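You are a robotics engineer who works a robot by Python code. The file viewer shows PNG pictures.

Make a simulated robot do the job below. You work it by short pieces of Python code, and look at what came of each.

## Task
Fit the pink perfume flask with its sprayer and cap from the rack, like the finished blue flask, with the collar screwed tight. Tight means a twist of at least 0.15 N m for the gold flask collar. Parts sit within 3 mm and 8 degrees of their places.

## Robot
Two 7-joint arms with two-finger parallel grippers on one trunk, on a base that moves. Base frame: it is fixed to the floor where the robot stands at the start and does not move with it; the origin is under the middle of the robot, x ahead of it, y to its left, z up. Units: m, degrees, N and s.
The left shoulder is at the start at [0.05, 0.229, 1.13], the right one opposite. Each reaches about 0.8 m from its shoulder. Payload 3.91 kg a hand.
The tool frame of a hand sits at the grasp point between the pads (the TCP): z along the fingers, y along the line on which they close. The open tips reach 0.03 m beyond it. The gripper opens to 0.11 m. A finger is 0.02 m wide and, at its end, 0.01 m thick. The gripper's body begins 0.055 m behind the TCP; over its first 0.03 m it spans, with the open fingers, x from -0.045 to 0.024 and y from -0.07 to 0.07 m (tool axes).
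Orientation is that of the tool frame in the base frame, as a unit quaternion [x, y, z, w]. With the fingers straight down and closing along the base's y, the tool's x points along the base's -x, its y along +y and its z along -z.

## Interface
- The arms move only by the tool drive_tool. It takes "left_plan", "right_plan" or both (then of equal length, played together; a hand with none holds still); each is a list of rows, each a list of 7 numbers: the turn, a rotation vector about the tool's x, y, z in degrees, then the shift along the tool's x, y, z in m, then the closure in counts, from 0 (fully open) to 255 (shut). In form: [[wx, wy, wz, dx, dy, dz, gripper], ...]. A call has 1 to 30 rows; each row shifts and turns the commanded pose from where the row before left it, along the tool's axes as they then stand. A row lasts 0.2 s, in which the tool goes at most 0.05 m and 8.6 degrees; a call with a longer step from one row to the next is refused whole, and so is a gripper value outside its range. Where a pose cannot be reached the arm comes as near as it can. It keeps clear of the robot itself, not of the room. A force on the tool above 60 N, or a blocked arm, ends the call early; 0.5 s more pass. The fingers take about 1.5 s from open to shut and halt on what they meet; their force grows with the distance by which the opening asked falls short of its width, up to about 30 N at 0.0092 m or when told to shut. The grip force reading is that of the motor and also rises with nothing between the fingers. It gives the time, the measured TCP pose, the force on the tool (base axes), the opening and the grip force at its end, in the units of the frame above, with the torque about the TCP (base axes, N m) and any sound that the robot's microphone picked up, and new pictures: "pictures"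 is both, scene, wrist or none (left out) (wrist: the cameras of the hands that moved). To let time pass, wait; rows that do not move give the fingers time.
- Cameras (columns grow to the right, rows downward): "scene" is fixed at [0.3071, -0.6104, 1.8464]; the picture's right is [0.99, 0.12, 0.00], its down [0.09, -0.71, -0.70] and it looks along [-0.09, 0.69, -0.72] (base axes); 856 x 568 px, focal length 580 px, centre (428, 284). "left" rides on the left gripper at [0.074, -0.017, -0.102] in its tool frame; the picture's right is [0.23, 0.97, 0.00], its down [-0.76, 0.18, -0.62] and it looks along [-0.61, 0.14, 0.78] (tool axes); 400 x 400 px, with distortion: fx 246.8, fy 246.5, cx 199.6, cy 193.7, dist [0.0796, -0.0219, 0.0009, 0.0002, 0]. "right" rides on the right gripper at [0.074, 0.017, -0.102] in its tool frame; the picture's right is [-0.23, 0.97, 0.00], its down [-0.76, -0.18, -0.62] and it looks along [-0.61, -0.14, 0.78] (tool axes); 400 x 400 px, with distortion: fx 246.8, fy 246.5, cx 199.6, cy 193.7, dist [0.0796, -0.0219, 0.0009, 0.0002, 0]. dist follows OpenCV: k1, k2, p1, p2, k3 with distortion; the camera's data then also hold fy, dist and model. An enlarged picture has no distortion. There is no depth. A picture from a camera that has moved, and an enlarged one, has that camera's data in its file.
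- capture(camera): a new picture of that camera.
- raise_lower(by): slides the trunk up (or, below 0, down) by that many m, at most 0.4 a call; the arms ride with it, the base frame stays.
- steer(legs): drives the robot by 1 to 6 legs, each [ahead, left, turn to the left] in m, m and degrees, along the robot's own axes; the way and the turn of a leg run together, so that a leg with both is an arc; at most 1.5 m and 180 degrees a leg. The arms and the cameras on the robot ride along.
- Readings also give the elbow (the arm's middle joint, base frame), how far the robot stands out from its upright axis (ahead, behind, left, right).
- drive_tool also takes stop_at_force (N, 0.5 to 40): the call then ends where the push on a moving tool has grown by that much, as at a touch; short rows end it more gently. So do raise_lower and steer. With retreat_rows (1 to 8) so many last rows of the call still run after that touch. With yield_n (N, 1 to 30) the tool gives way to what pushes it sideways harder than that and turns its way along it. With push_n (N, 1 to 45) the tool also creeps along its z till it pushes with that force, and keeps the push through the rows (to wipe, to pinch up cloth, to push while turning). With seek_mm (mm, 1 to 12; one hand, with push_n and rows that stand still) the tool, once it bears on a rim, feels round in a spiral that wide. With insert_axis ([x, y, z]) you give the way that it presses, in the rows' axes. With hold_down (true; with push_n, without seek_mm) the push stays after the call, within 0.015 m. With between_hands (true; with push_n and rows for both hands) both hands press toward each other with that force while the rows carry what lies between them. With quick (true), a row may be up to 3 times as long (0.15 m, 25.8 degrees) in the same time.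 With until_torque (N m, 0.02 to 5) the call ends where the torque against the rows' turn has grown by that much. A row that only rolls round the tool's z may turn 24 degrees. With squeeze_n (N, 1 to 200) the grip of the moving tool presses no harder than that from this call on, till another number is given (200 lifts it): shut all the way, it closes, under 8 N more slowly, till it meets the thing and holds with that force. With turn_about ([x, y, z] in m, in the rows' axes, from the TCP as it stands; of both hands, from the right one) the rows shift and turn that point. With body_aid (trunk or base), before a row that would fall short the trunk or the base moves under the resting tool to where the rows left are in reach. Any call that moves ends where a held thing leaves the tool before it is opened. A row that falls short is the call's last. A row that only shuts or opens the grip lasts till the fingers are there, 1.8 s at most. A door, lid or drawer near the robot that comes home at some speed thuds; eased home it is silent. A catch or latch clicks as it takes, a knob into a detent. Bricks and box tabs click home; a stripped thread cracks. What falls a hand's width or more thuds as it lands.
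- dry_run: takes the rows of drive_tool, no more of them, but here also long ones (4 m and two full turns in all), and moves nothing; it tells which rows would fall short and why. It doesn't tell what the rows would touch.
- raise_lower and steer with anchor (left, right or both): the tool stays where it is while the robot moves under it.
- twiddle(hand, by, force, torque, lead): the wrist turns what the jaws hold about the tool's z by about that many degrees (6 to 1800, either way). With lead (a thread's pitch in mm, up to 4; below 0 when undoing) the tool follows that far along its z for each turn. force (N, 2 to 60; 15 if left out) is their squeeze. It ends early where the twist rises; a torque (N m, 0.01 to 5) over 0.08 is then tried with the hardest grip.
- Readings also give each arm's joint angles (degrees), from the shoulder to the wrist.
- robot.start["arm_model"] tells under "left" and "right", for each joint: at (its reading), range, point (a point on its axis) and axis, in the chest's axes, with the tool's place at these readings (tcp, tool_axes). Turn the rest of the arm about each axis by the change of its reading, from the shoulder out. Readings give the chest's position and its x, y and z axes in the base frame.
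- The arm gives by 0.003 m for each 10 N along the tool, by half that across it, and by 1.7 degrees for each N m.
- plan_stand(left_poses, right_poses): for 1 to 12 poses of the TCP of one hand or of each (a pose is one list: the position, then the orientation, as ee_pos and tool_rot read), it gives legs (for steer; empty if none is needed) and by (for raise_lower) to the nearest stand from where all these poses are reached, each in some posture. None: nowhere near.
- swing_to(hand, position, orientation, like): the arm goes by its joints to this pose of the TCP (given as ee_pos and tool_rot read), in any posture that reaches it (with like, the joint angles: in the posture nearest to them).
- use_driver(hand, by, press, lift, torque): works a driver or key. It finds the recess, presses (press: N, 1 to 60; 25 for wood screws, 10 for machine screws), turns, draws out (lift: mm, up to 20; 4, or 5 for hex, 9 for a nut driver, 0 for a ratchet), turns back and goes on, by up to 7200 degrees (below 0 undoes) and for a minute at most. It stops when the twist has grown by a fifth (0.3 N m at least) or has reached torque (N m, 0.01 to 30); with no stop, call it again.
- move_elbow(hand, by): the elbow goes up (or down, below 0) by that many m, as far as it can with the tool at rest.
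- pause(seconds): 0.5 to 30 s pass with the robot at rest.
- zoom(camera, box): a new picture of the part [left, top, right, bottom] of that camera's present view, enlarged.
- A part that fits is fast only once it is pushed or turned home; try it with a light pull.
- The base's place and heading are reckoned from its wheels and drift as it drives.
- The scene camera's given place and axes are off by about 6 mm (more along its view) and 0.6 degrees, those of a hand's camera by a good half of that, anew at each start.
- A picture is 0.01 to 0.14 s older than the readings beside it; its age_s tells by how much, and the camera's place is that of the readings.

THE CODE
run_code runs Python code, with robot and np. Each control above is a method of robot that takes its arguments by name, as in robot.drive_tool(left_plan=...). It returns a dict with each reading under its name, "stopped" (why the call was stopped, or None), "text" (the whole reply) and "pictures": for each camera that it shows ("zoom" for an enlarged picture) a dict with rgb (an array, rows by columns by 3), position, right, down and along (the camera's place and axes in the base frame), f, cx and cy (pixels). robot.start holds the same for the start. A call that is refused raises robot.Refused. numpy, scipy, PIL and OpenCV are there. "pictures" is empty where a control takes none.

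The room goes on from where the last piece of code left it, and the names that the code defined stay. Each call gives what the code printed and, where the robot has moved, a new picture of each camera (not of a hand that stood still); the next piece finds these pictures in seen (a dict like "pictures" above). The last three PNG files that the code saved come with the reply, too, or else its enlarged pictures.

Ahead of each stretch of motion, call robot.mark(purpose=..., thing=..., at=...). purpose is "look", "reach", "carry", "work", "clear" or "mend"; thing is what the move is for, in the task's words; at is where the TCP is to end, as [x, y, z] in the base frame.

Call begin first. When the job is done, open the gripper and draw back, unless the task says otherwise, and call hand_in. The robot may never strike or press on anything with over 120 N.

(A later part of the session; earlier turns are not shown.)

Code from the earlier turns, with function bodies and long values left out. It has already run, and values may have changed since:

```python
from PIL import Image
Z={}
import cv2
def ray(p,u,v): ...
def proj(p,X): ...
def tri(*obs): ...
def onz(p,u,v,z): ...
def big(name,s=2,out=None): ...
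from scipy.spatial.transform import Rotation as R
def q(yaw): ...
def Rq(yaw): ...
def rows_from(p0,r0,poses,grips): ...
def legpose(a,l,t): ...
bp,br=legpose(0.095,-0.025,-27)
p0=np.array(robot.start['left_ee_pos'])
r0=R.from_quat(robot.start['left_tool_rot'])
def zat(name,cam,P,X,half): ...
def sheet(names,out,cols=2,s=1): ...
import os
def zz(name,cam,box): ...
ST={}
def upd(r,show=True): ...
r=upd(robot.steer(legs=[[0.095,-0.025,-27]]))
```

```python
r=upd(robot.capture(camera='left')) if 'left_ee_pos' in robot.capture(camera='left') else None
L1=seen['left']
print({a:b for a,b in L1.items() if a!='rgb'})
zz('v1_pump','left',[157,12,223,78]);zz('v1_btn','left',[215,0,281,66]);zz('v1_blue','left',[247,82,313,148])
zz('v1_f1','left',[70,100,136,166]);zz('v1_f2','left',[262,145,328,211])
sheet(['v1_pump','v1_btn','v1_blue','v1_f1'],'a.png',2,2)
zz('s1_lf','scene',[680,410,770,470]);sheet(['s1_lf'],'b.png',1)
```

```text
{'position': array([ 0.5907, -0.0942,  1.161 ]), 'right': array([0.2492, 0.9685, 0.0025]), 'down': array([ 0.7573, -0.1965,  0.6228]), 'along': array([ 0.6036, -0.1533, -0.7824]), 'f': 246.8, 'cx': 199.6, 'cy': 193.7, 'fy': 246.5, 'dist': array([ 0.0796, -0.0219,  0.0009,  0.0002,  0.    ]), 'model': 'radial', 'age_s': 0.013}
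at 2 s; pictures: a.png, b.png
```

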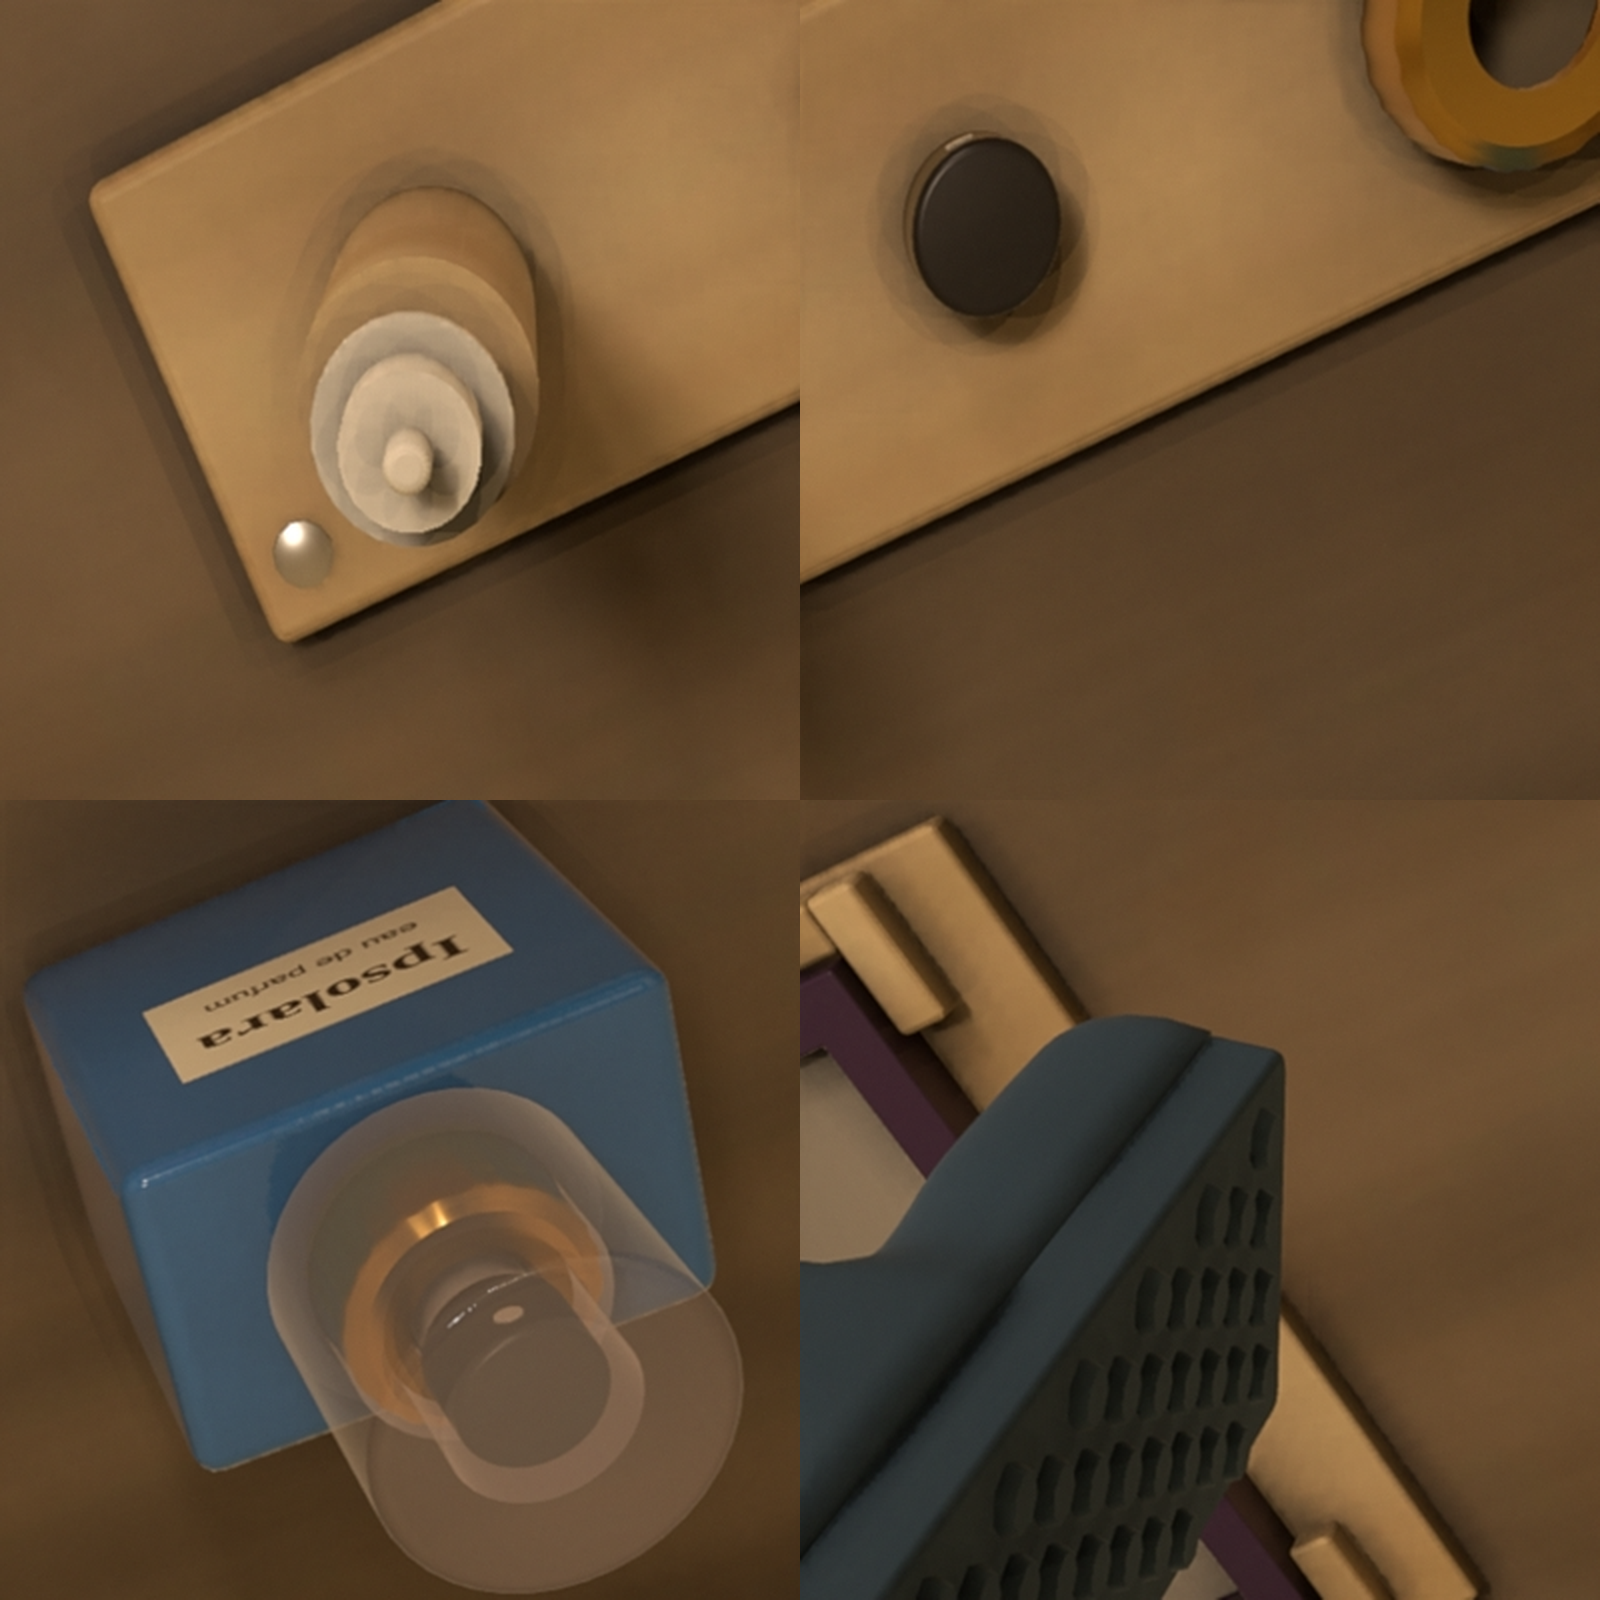

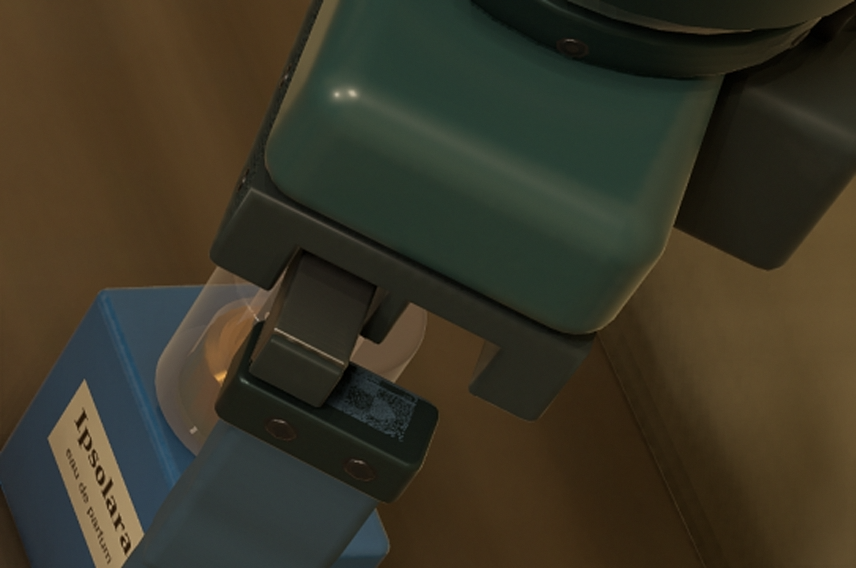

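```python
from scipy.ndimage import map_coordinates, gaussian_filter
from scipy.optimize import least_squares
def circ(c,r,a): return np.stack([c[0]+r*np.cos(a),c[1]+r*np.sin(a),np.full_like(a,c[2])],-1)
FITS={}
def fitc(name,key,u,v,z,r,arc=None,w=(8,5,3),fixr=False,sig=1.2):
    """horizontal circle at height z; arc: (mid,half) deg measured from the direction toward the camera"""
    P=Z[name];im=gaussian_filter(P['rgb'].astype(float),(sig,sig,0))
    c=onz(P,u,v,z);a0=np.arctan2(*(P['position']-c)[[1,0]])
    if arc is None: arc=[(0,180)]
    if isinstance(arc,tuple): arc=[arc]
    a=np.concatenate([a0+np.radians(np.arange(m-h,m+h,3.0)) for m,h in arc])
    for ww in w:
        q=proj(P,circ(c,r,a));t=proj(P,circ(c,r,a+0.01))-q;t/=np.linalg.norm(t,axis=1)[:,None];n=np.c_[t[:,1],-t[:,0]]
        s=np.arange(-ww,ww+.01,.25);pts=q[:,None]+s[None,:,None]*n[:,None]
        g=0
        for ch in range(3):
            pr=map_coordinates(im[...,ch],[pts[...,1],pts[...,0]],order=3,mode='nearest');g=g+np.gradient(pr,axis=1)**2
        k=g.argmax(1);e=pts[np.arange(len(a)),k];ok=(k>0)&(k<len(s)-1)&(e[:,0]>2)&(e[:,1]>2)&(e[:,0]<im.shape[1]-3)&(e[:,1]<im.shape[0]-3)
        def res(x):
            cc=np.array([x[0],x[1],z]);return (((proj(P,circ(cc,r if fixr else x[2],a))-e)*n).sum(1))[ok]
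        o=least_squares(res,[c[0],c[1],r],loss='cauchy',f_scale=0.7,x_scale=1e-3)
        c=np.array([o.x[0],o.x[1],z]);r=r if fixr else o.x[2]
    uv=proj(P,c);dist=np.linalg.norm(c-P['position'])
    FITS[(name,key)]=dict(uv=uv,c=c,r=r,ang=r/dist,e=e[ok],a=a)
    print(name,key,'uv',uv.round(1),'c',c,'d %.2fmm'%(2000*r),'med res %.2f'%np.median(abs(res(o.x))),ok.sum(),len(a))
def show(names,out,cols=2,s=2,extra=None):
    ims=[]
    for nme in names:
        P=Z[nme];im=cv2.resize(P['rgb'],None,fx=s,fy=s,interpolation=cv2.INTER_CUBIC)
        for (n_,k),F in FITS.items():
            if n_==nme:
                for q in proj(P,circ(F['c'],F['r'],F['a'])): cv2.circle(im,tuple(int(round((x+.5)*s-.5)) for x in q),1,(0,255,0),-1)
                cv2.drawMarker(im,tuple(int(round((x+.5)*s-.5)) for x in F['uv']),(0,255,255),cv2.MARKER_CROSS,7,1)
        if extra and nme in extra:
            for q in extra[nme]: cv2.circle(im,tuple(int(round((x+.5)*s-.5)) for x in q),1,(0,255,255),-1)
        ims.append(Image.fromarray(im))
    w=max(i.width for i in ims);h=max(i.height for i in ims);o=Image.new('RGB',(w*cols,h*((len(ims)+cols-1)//cols)))
    for i,im in enumerate(ims):o.paste(im,((i%cols)*w,(i//cols)*h))
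    o.save(out)
fitc('v1_pump','housing',205,228,0.862,0.007)
fitc('v1_pump','flange',206,215,0.852,0.0105)
fitc('v1_pump','rivA',151,276,0.762,0.004)
fitc('v1_btn','btn',94,113,0.775,0.008)
fitc('s_pump','housing',533,123,0.862,0.007,arc=[(0,100),(180,20)])
fitc('s_pump','flange',508,158,0.852,0.0105,arc=[(90,40),(-90,40)])
fitc('s_pump','holder',468,231,0.83,0.0135,arc=(0,100))
fitc('s_btn','btn',360,175,0.775,0.008,arc=(180,100))
fitc('s_rack','rivA',517,478,0.762,0.004,w=(4,3))
fitc('s_neck','neck',419,241,0.847,0.0103)
fitc('s_collar','collarhole',439,261,0.78,0.0075)
print(tri((Z['v1_pump'],*FITS['v1_pump','housing']['uv']),(Z['s_pump'],*FITS['s_pump','housing']['uv'])))
print(tri((Z['v1_btn'],*FITS['v1_btn','btn']['uv']),(Z['s_btn'],*FITS['s_btn','btn']['uv'])))
print(tri((Z['v1_pump'],*FITS['v1_pump','rivA']['uv']),(Z['s_rack'],*FITS['s_rack','rivA']['uv'])))
show(['v1_pump','v1_btn'],'a.png');show(['s_pump','s_btn','s_neck','s_collar'],'b.png',s=1)
```

```text
v1_pump housing uv [204.3 225.7] c [ 0.6334 -0.114   0.862 ] d 12.43mm med res 0.15 101 120
v1_pump flange uv [205.7 215.5] c [ 0.6334 -0.114   0.852 ] d 18.23mm med res 0.25 120 120
v1_pump rivA uv [152.  277.5] c [ 0.655  -0.1354  0.762 ] d 7.13mm med res 0.49 120 120
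v1_btn btn uv [ 92.6 113.6] c [ 0.6265 -0.0627  0.775 ] d 15.44mm med res 0.09 106 120
s_pump housing uv [532.5 121.6] c [ 0.6529 -0.1106  0.862 ] d 12.42mm med res 0.21 74 81
s_pump flange uv [500.5 158.8] c [ 0.6517 -0.111   0.852 ] d 20.06mm med res 0.70 41 54
s_pump holder uv [465.1 234.7] c [ 0.6534 -0.1107  0.83  ] d 27.26mm med res 0.61 44 67
s_btn btn uv [359.9 176.3] c [ 0.6467 -0.0585  0.775 ] d 15.25mm med res 0.19 67 67
s_rack rivA uv [518.3 477.8] c [ 0.6754 -0.1301  0.762 ] d 7.14mm med res 0.20 120 120
s_neck neck uv [415.8 247.2] c [ 0.5288 -0.0501  0.847 ] d 20.79mm med res 0.77 91 120
s_collar collarhole uv [438.  260.9] c [ 0.6416 -0.0025  0.78  ] d 13.65mm med res 0.23 120 120
(array([ 0.6394, -0.116 ,  0.8769]), [0.0085, 0.0085])
(array([ 0.6312, -0.0685,  0.801 ]), [0.008, 0.008])
(array([ 0.6604, -0.1363,  0.7805]), [0.0088, 0.0088])
at 2 s; pictures: a.png, b.png
```

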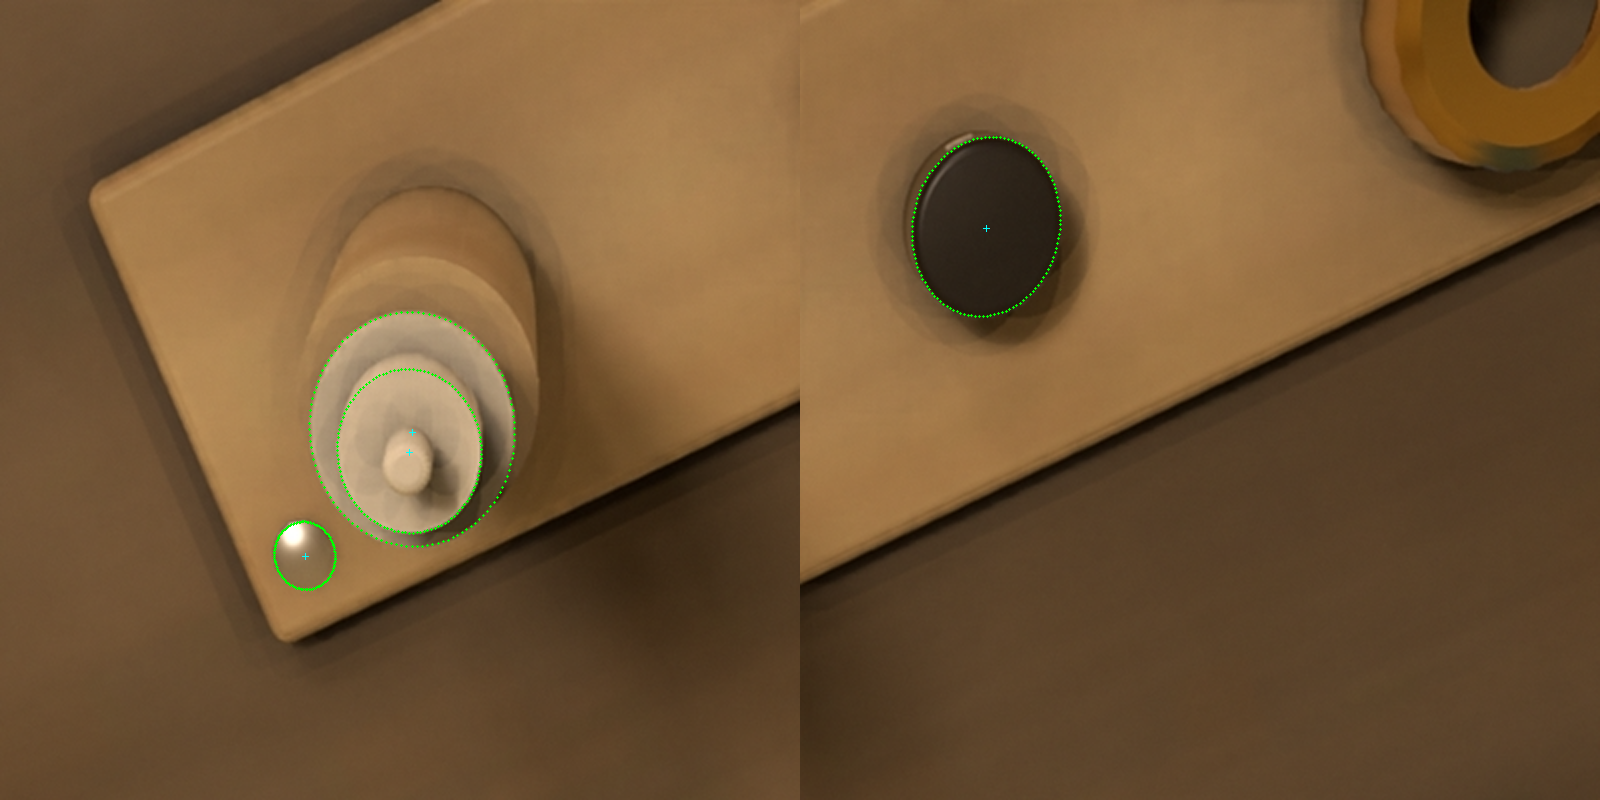

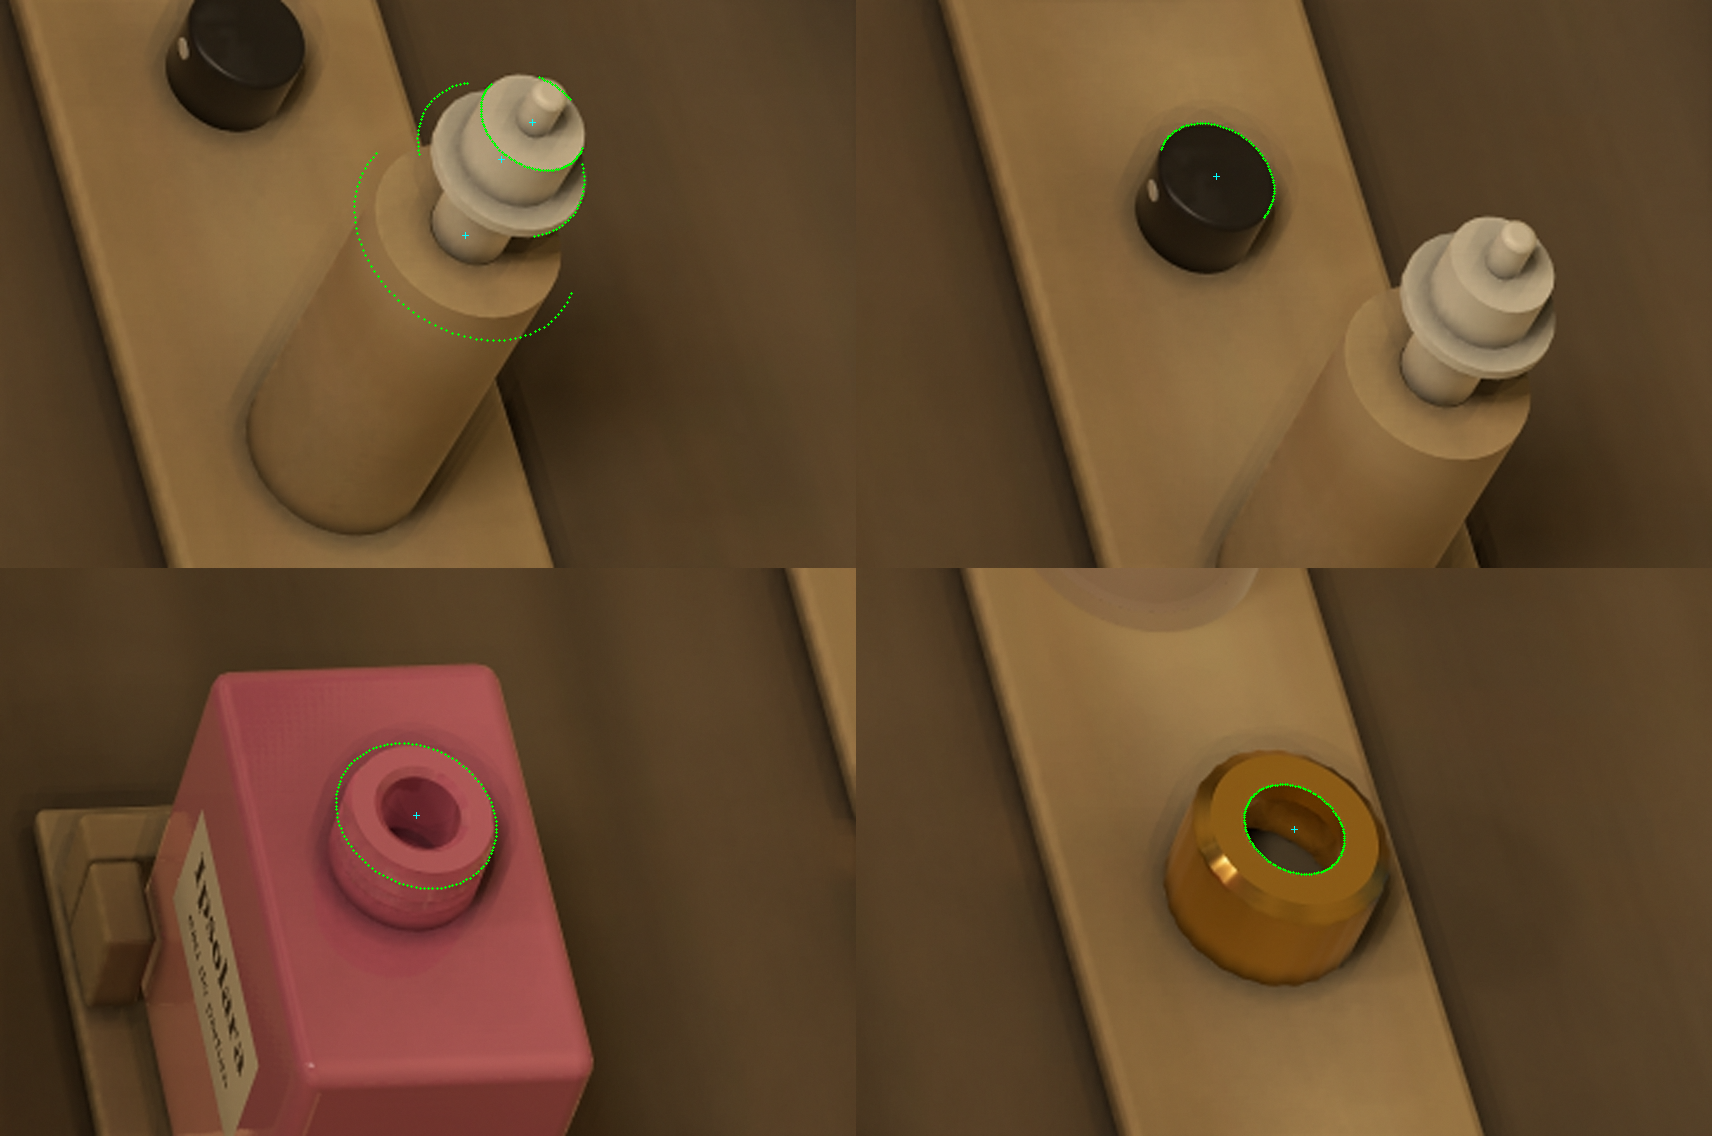

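```python
from scipy.spatial.transform import Slerp
from scipy.interpolate import splprep, splev
def cnt(op): return float(np.clip(round(255*(1-op/0.11)),0,255))
ST['g']=0.0
def plan(way,r1=None,g1=None,vmax=0.04,wmax=8.0,n=None,blend=0.025,gspan=(0,1),rspan=(0,1),ease=True,p0=None,r0=None):
    """smooth path through the way points (corners rounded), eased at both ends"""
    p0=ST['p'] if p0 is None else p0;r0=ST['r'] if r0 is None else r0
    r1=r0 if r1 is None else r1;g0=ST['g'];g1=g0 if g1 is None else g1
    pts=[p0]+[np.array(w,float) for w in way];poly=[pts[0]]
    for i in range(1,len(pts)-1):
        a,b,c=pts[i-1:i+2];la=np.linalg.norm(b-a);lc=np.linalg.norm(c-b)
        A=b+(a-b)*min(blend,la*(1 if i==1 else .5))/la;C=b+(c-b)*min(blend,lc*(1 if i==len(pts)-2 else .5))/lc
        for t in np.linspace(0,1,12): poly.append((1-t)**2*A+2*t*(1-t)*b+t*t*C)
    poly.append(pts[-1]);poly=np.array(poly)
    s=np.r_[0,np.cumsum(np.linalg.norm(np.diff(poly,axis=0),axis=1)+1e-9)];L=s[-1]
    ang=np.degrees((r0.inv()*r1).magnitude())/(rspan[1]-rspan[0])
    k=1.3 if ease else 1.0
    if n is None: n=int(max(np.ceil(k*L/vmax),np.ceil(k*ang/wmax),1))
    t=np.arange(1,n+1)/n
    if ease: t=0.4*t+0.6*(3*t*t-2*t**3)
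    sl=Slerp([0,1],R.concatenate([r0,r1]))
    poses=[(np.array([np.interp(x*L,s,poly[:,j]) for j in range(3)]),sl(float(np.clip((x-rspan[0])/(rspan[1]-rspan[0]),0,1)))) for x in t]
    gs=[round(g0+(g1-g0)*float(np.clip((x-gspan[0])/(gspan[1]-gspan[0]),0,1))) for x in np.arange(1,n+1)/n]
    return rows_from(p0,r0,poses,gs)
def run(rows,**kw):
    r=robot.drive_tool(left_plan=rows,**kw);ST['g']=rows[-1][6];upd(r)
    extra=[l for l in r['text'].split('\n') if not l.startswith(('time','left_','right_','trunk','robot x','stands','chest'))]
    if extra: print('\n'.join(extra))
    return r
YAW=-81.0
tgt=[0.6334,-0.114,0.935]
rows=plan([tgt],Rq(YAW),cnt(0.036))
print(len(rows),robot.dry_run(left_plan=rows)['text'])
robot.mark(purpose='reach',thing='sprayer pump in the rack',at=tgt)
r=run(rows)
for f in('a.png','b.png'):os.remove(f)
```

```text
9 every row is in reach
t 3.9 stopped None p [ 0.6311 -0.114   0.9343] rpy [ -0.07   0.09 -81.4 ] F [-0.3, -0.2, 0.3] T [-0.03, 0.0, 0.01] open 0.0362 gf 0.0 j [79.4, 37.8, -76.3, 87.6, 81.5, -96.9, -5.5]
left joints allow a turn about the tool's z of: [160.0, -180.0]
at 4 s; pictures: scene, left
```

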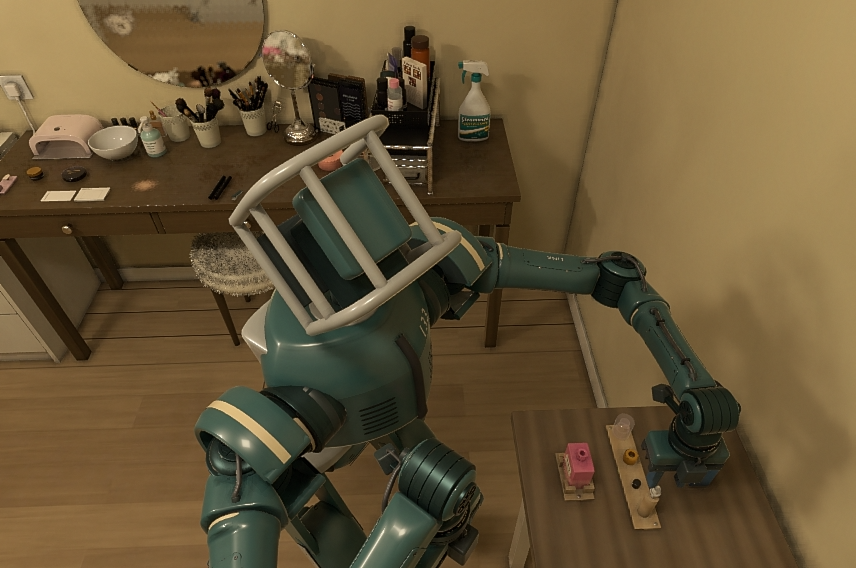

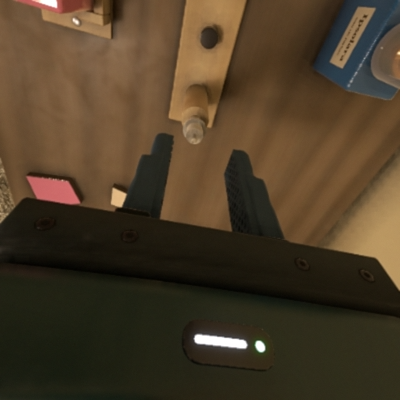

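```python
c=robot.capture(camera='left');print([k for k in c.keys()])
L2=seen['left']
print({a:b for a,b in L2.items() if a!='rgb'})
zz('v2_pump','left',[160,82,226,148]);zz('v2_btn','left',[177,5,243,71]);zz('v2_riv','left',[45,0,111,66]);zz('v2_f','left',[150,110,260,220]);zz('v2_blue','left',[334,0,400,66])
sheet(['v2_pump','v2_btn','v2_riv','v2_f'],'a.png',2,2)
zz('s2_lf','scene',[625,455,715,515]);sheet(['s2_lf'],'b.png',1,1.5)
```

```text
['stopped', 'text', 'taken', 'pictures']
{'position': array([ 0.6048, -0.0429,  1.0344]), 'right': array([ 0.929 ,  0.3701, -0.0026]), 'down': array([ 0.2921, -0.7288,  0.6194]), 'along': array([ 0.2274, -0.5762, -0.7851]), 'f': 246.8, 'cx': 199.6, 'cy': 193.7, 'fy': 246.5, 'dist': array([ 0.0796, -0.0219,  0.0009,  0.0002,  0.    ]), 'model': 'radial', 'age_s': 0.015}
at 4 s; pictures: a.png, b.png
```

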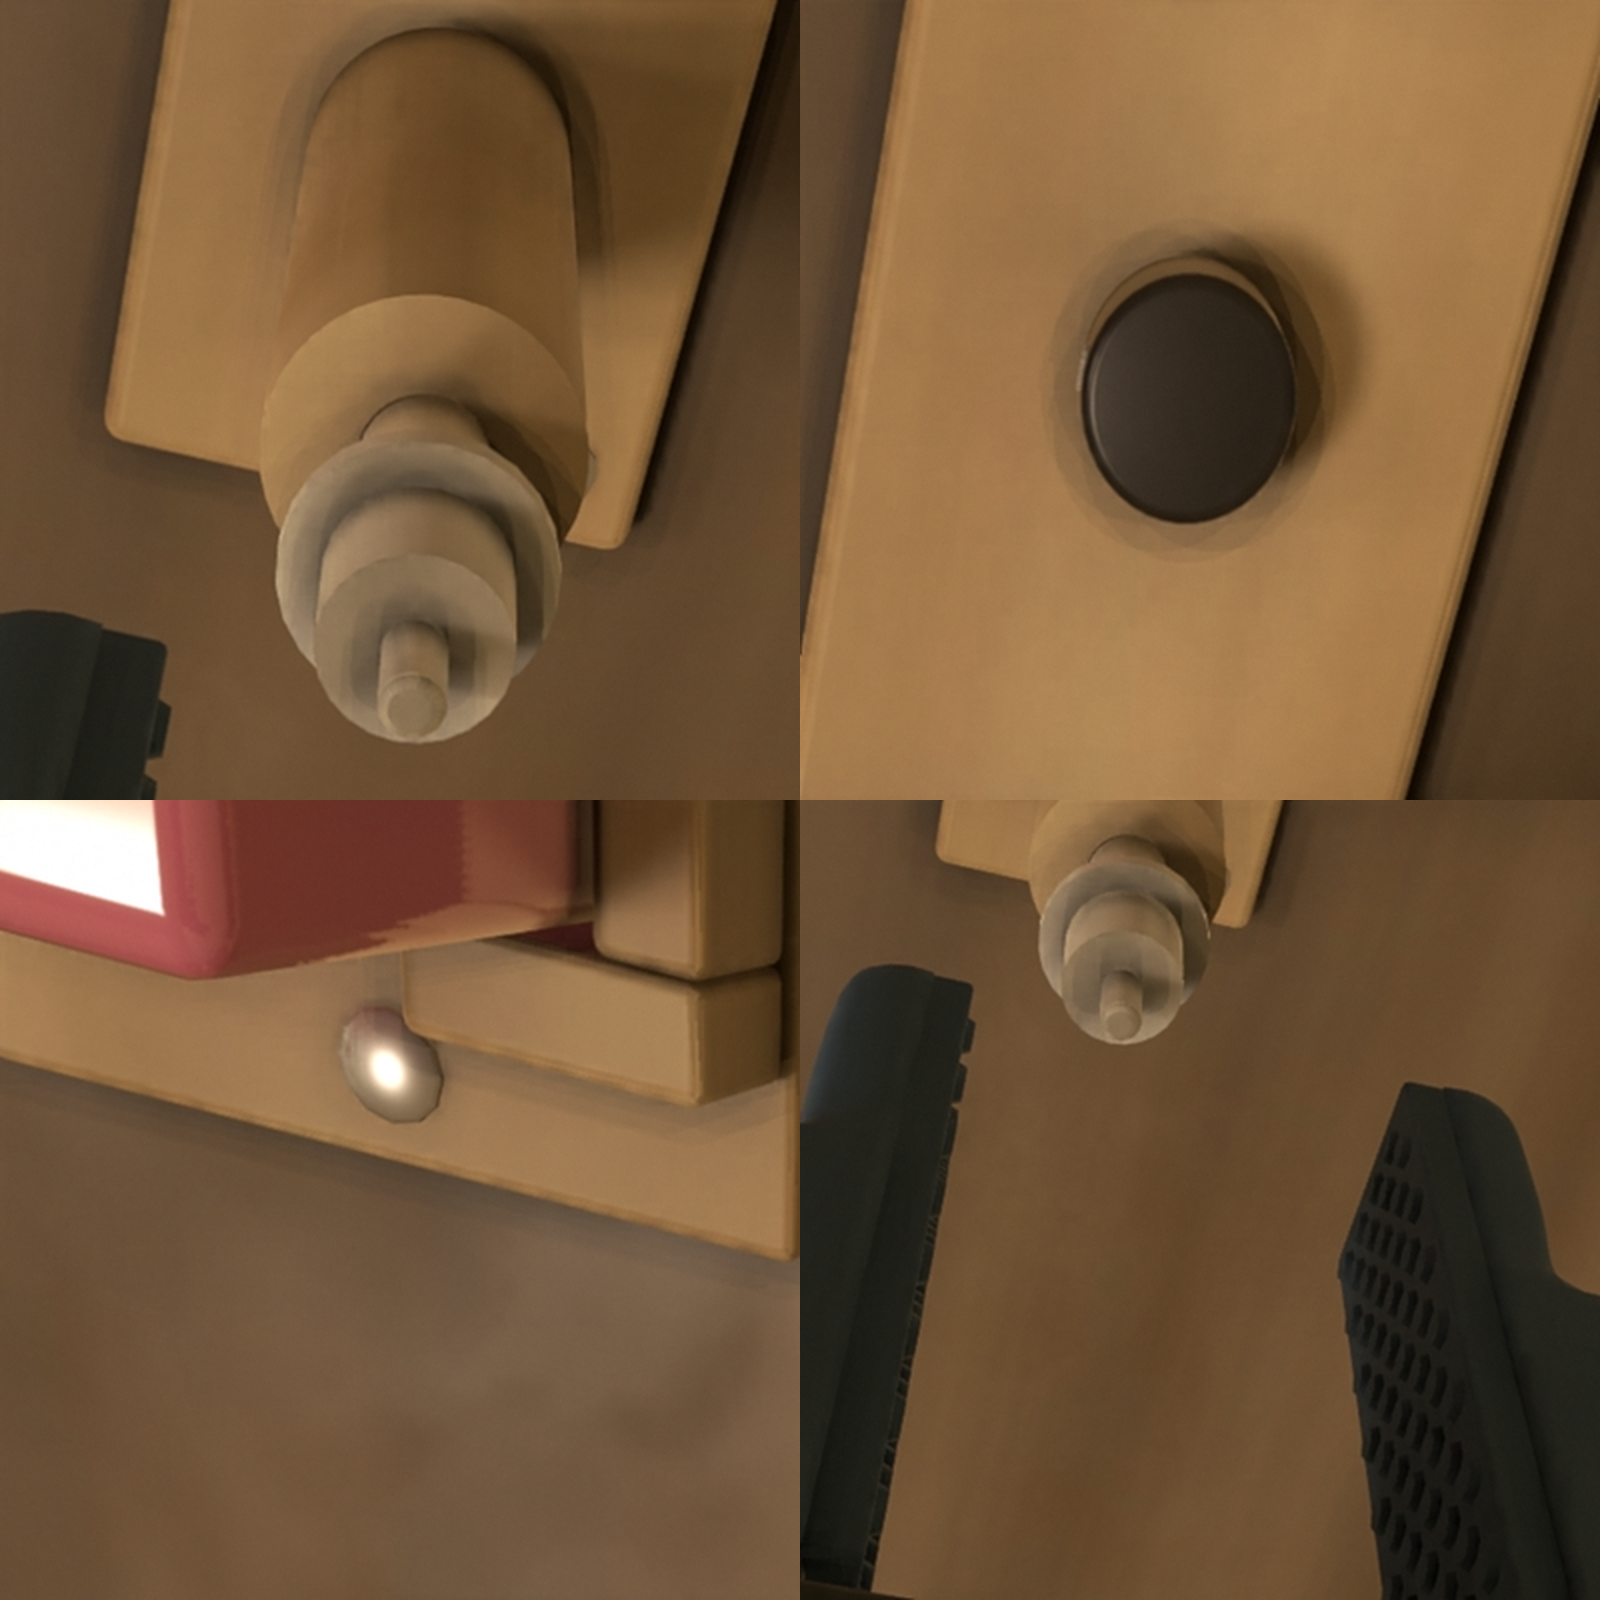

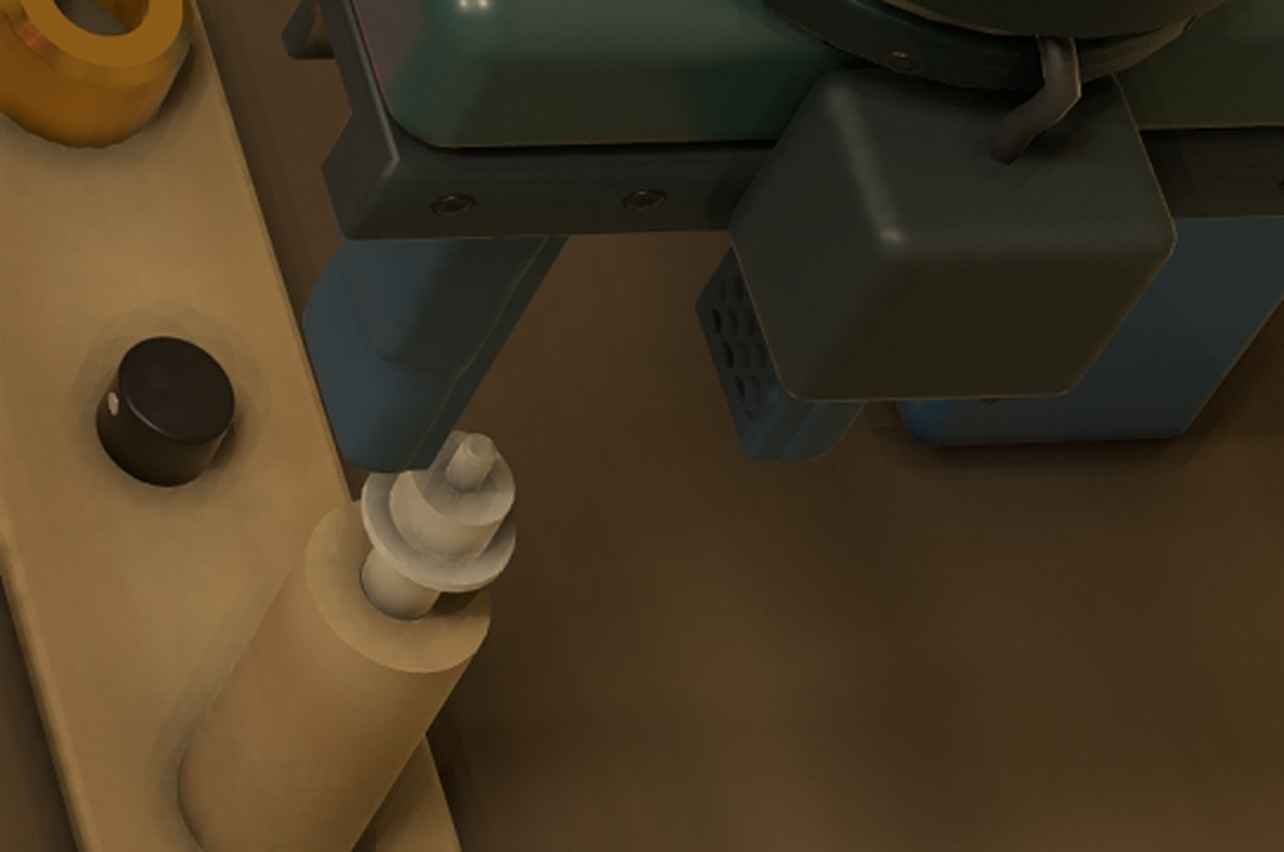

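```python
zz('v2_fl','left',[145,118,205,178]);zz('v2_fr','left',[200,135,260,195])
def view(names,out,cols=2,s=2,gain=1.0,gamma=1.0,crop=None,grid=0):
    ims=[]
    for i,nme in enumerate(names):
        im=Z[nme]['rgb'];x0=y0=0
        if crop: x0,y0,x1,y1=crop[i];im=im[y0:y1,x0:x1]
        im=np.clip(255*(gain*im/255.)**gamma,0,255).astype(np.uint8)
        im=cv2.resize(im,None,fx=s,fy=s,interpolation=cv2.INTER_CUBIC)
        if grid:
            for x in range(int(np.ceil(x0/grid))*grid,x0+im.shape[1]//s,grid):
                for y in range(int(np.ceil(y0/grid))*grid,y0+im.shape[0]//s,grid):
                    q=(int((x-x0+.5)*s-.5),int((y-y0+.5)*s-.5));cv2.drawMarker(im,q,(0,255,0),cv2.MARKER_CROSS,5,1)
                cv2.putText(im,str(x),(q[0]-10,12),0,0.4,(255,255,0),1)
            for y in range(int(np.ceil(y0/grid))*grid,y0+im.shape[0]//s,grid): cv2.putText(im,str(y),(0,int((y-y0+.5)*s)+4),0,0.4,(255,255,0),1)
        ims.append(Image.fromarray(im))
    w=max(i.width for i in ims);h=max(i.height for i in ims);o=Image.new('RGB',(w*cols,h*((len(ims)+cols-1)//cols)))
    for i,im in enumerate(ims):o.paste(im,((i%cols)*w,(i//cols)*h))
    o.save(out)
view(['v1_f1','v1_f2','v2_fl','v2_fr'],'a.png',gain=2,gamma=0.8,grid=50)
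os.remove('b.png')
```

```text
at 4 s; pictures: a.png
```

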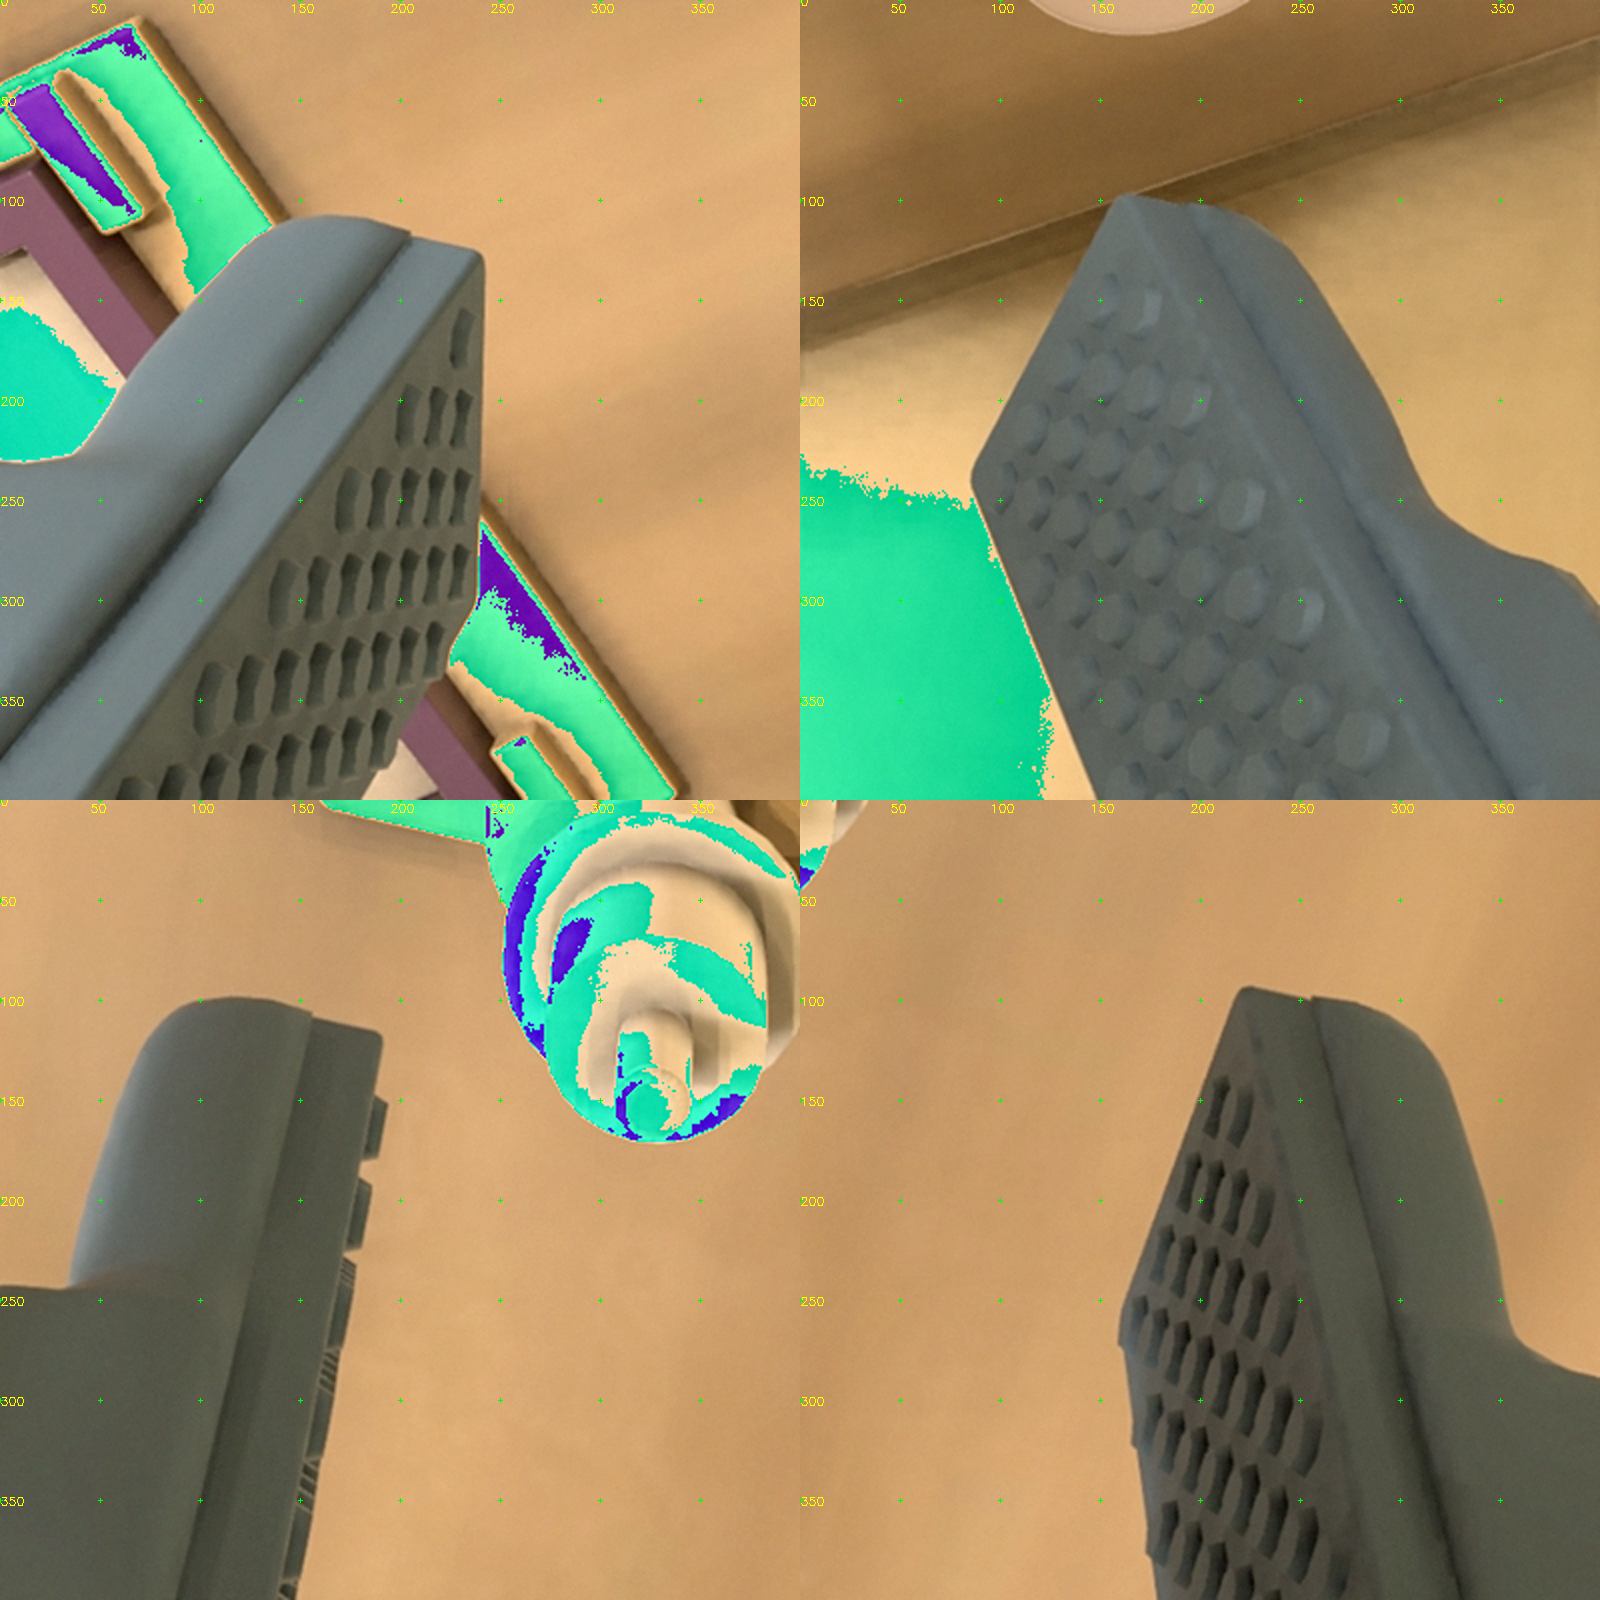

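```python
def view(names,out,cols=2,s=2,gain=1.0,gamma=1.0,crop=None,grid=0):
    ims=[]
    for i,nme in enumerate(names):
        im=Z[nme]['rgb'];x0=y0=0
        if crop: x0,y0,x1,y1=crop[i];im=im[y0:y1,x0:x1]
        im=np.clip(255*(gain*(im/255.))**gamma,0,255).astype(np.uint8)
        im=cv2.resize(im,None,fx=s,fy=s,interpolation=cv2.INTER_CUBIC)
        if grid:
            for x in range(int(np.ceil(x0/grid))*grid,x0+im.shape[1]//s,grid):
                for y in range(int(np.ceil(y0/grid))*grid,y0+im.shape[0]//s,grid):
                    q=(int((x-x0+.5)*s-.5),int((y-y0+.5)*s-.5));cv2.drawMarker(im,q,(0,255,0),cv2.MARKER_CROSS,5,1)
                cv2.putText(im,str(x),(q[0]-10,12),0,0.4,(255,255,0),1)
            for y in range(int(np.ceil(y0/grid))*grid,y0+im.shape[0]//s,grid): cv2.putText(im,str(y),(0,int((y-y0+.5)*s)+4),0,0.4,(255,255,0),1)
        ims.append(Image.fromarray(im))
    w=max(i.width for i in ims);h=max(i.height for i in ims);o=Image.new('RGB',(w*cols,h*((len(ims)+cols-1)//cols)))
    for i,im in enumerate(ims):o.paste(im,((i%cols)*w,(i//cols)*h))
    o.save(out)
fitc('v2_pump','housing',207,324,0.862,0.0062,arc=[(180,100),(0,60)],w=(4,3))
fitc('v2_pump','flange',209,287,0.853,0.0091,arc=[(0,110)],w=(4,3))
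fitc('v2_pump','holder',212,222,0.831,0.0115,arc=[(0,100)],w=(6,3))
fitc('v2_btn','btn',194,198,0.777,0.0076,w=(5,3))
fitc('v2_riv','rivF',196,133,0.762,0.0035,arc=(200,100),w=(5,3))
fitc('s_pump','flange',509,159,0.853,0.0091,arc=[(100,30),(-100,30)],w=(4,3))
fitc('s_pump','holder',468,231,0.831,0.0113,arc=(0,100),w=(6,3))
fitc('s_neck','neck',419,241,0.847,0.0093,w=(5,3))
fitc('s_pink','rivF',274,516,0.762,0.0035,w=(3,2))
fitc('s_cap','rivB',237,323,0.762,0.0035,w=(4,3))
fitc('v1_pump','holder',210,197,0.831,0.0115,arc=(0,80),w=(5,3))
show(['v2_pump','v2_btn','v2_riv','v1_pump'],'a.png');show(['s_pump','s_neck','s_pink','s_cap'],'b.png',s=1)
view(['v2_blue','s2_lf'],'c.png',crop=[(0,0,400,400),(180,130,580,400)],gain=1.5,grid=50)
```

```text
v2_pump housing uv [206.9 324.8] c [ 0.6306 -0.1199  0.862 ] d 12.53mm med res 0.02 104 107
v2_pump flange uv [209.  284.3] c [ 0.6302 -0.1186  0.853 ] d 18.26mm med res 0.25 62 74
v2_pump holder uv [211.6 229.5] c [ 0.6307 -0.1201  0.831 ] d 23.04mm med res 0.10 64 67
v2_btn btn uv [193.6 200.1] c [ 0.623  -0.0683  0.777 ] d 15.53mm med res 0.05 119 120
v2_riv rivF uv [195.1 133.7] c [ 0.5114 -0.1031  0.762 ] d 7.03mm med res 0.34 67 67
s_pump flange uv [509.3 160.1] c [ 0.6524 -0.1115  0.853 ] d 18.16mm med res 0.24 38 40
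s_pump holder uv [467.3 229.6] c [ 0.6534 -0.1105  0.831 ] d 22.71mm med res 0.24 66 67
s_neck neck uv [422.1 240.5] c [ 0.5297 -0.049   0.847 ] d 18.24mm med res 0.23 114 120
s_pink rivF uv [273.7 515. ] c [ 0.5365 -0.0937  0.762 ] d 7.06mm med res 0.25 119 120
s_cap rivB uv [237.3 321.1] c [0.6106 0.0647 0.762 ] d 7.06mm med res 0.24 113 120
v1_pump holder uv [208.3 199.4] c [ 0.6338 -0.1141  0.831 ] d 23.02mm med res 0.10 50 54
at 4 s; pictures: a.png, b.png, c.png
```

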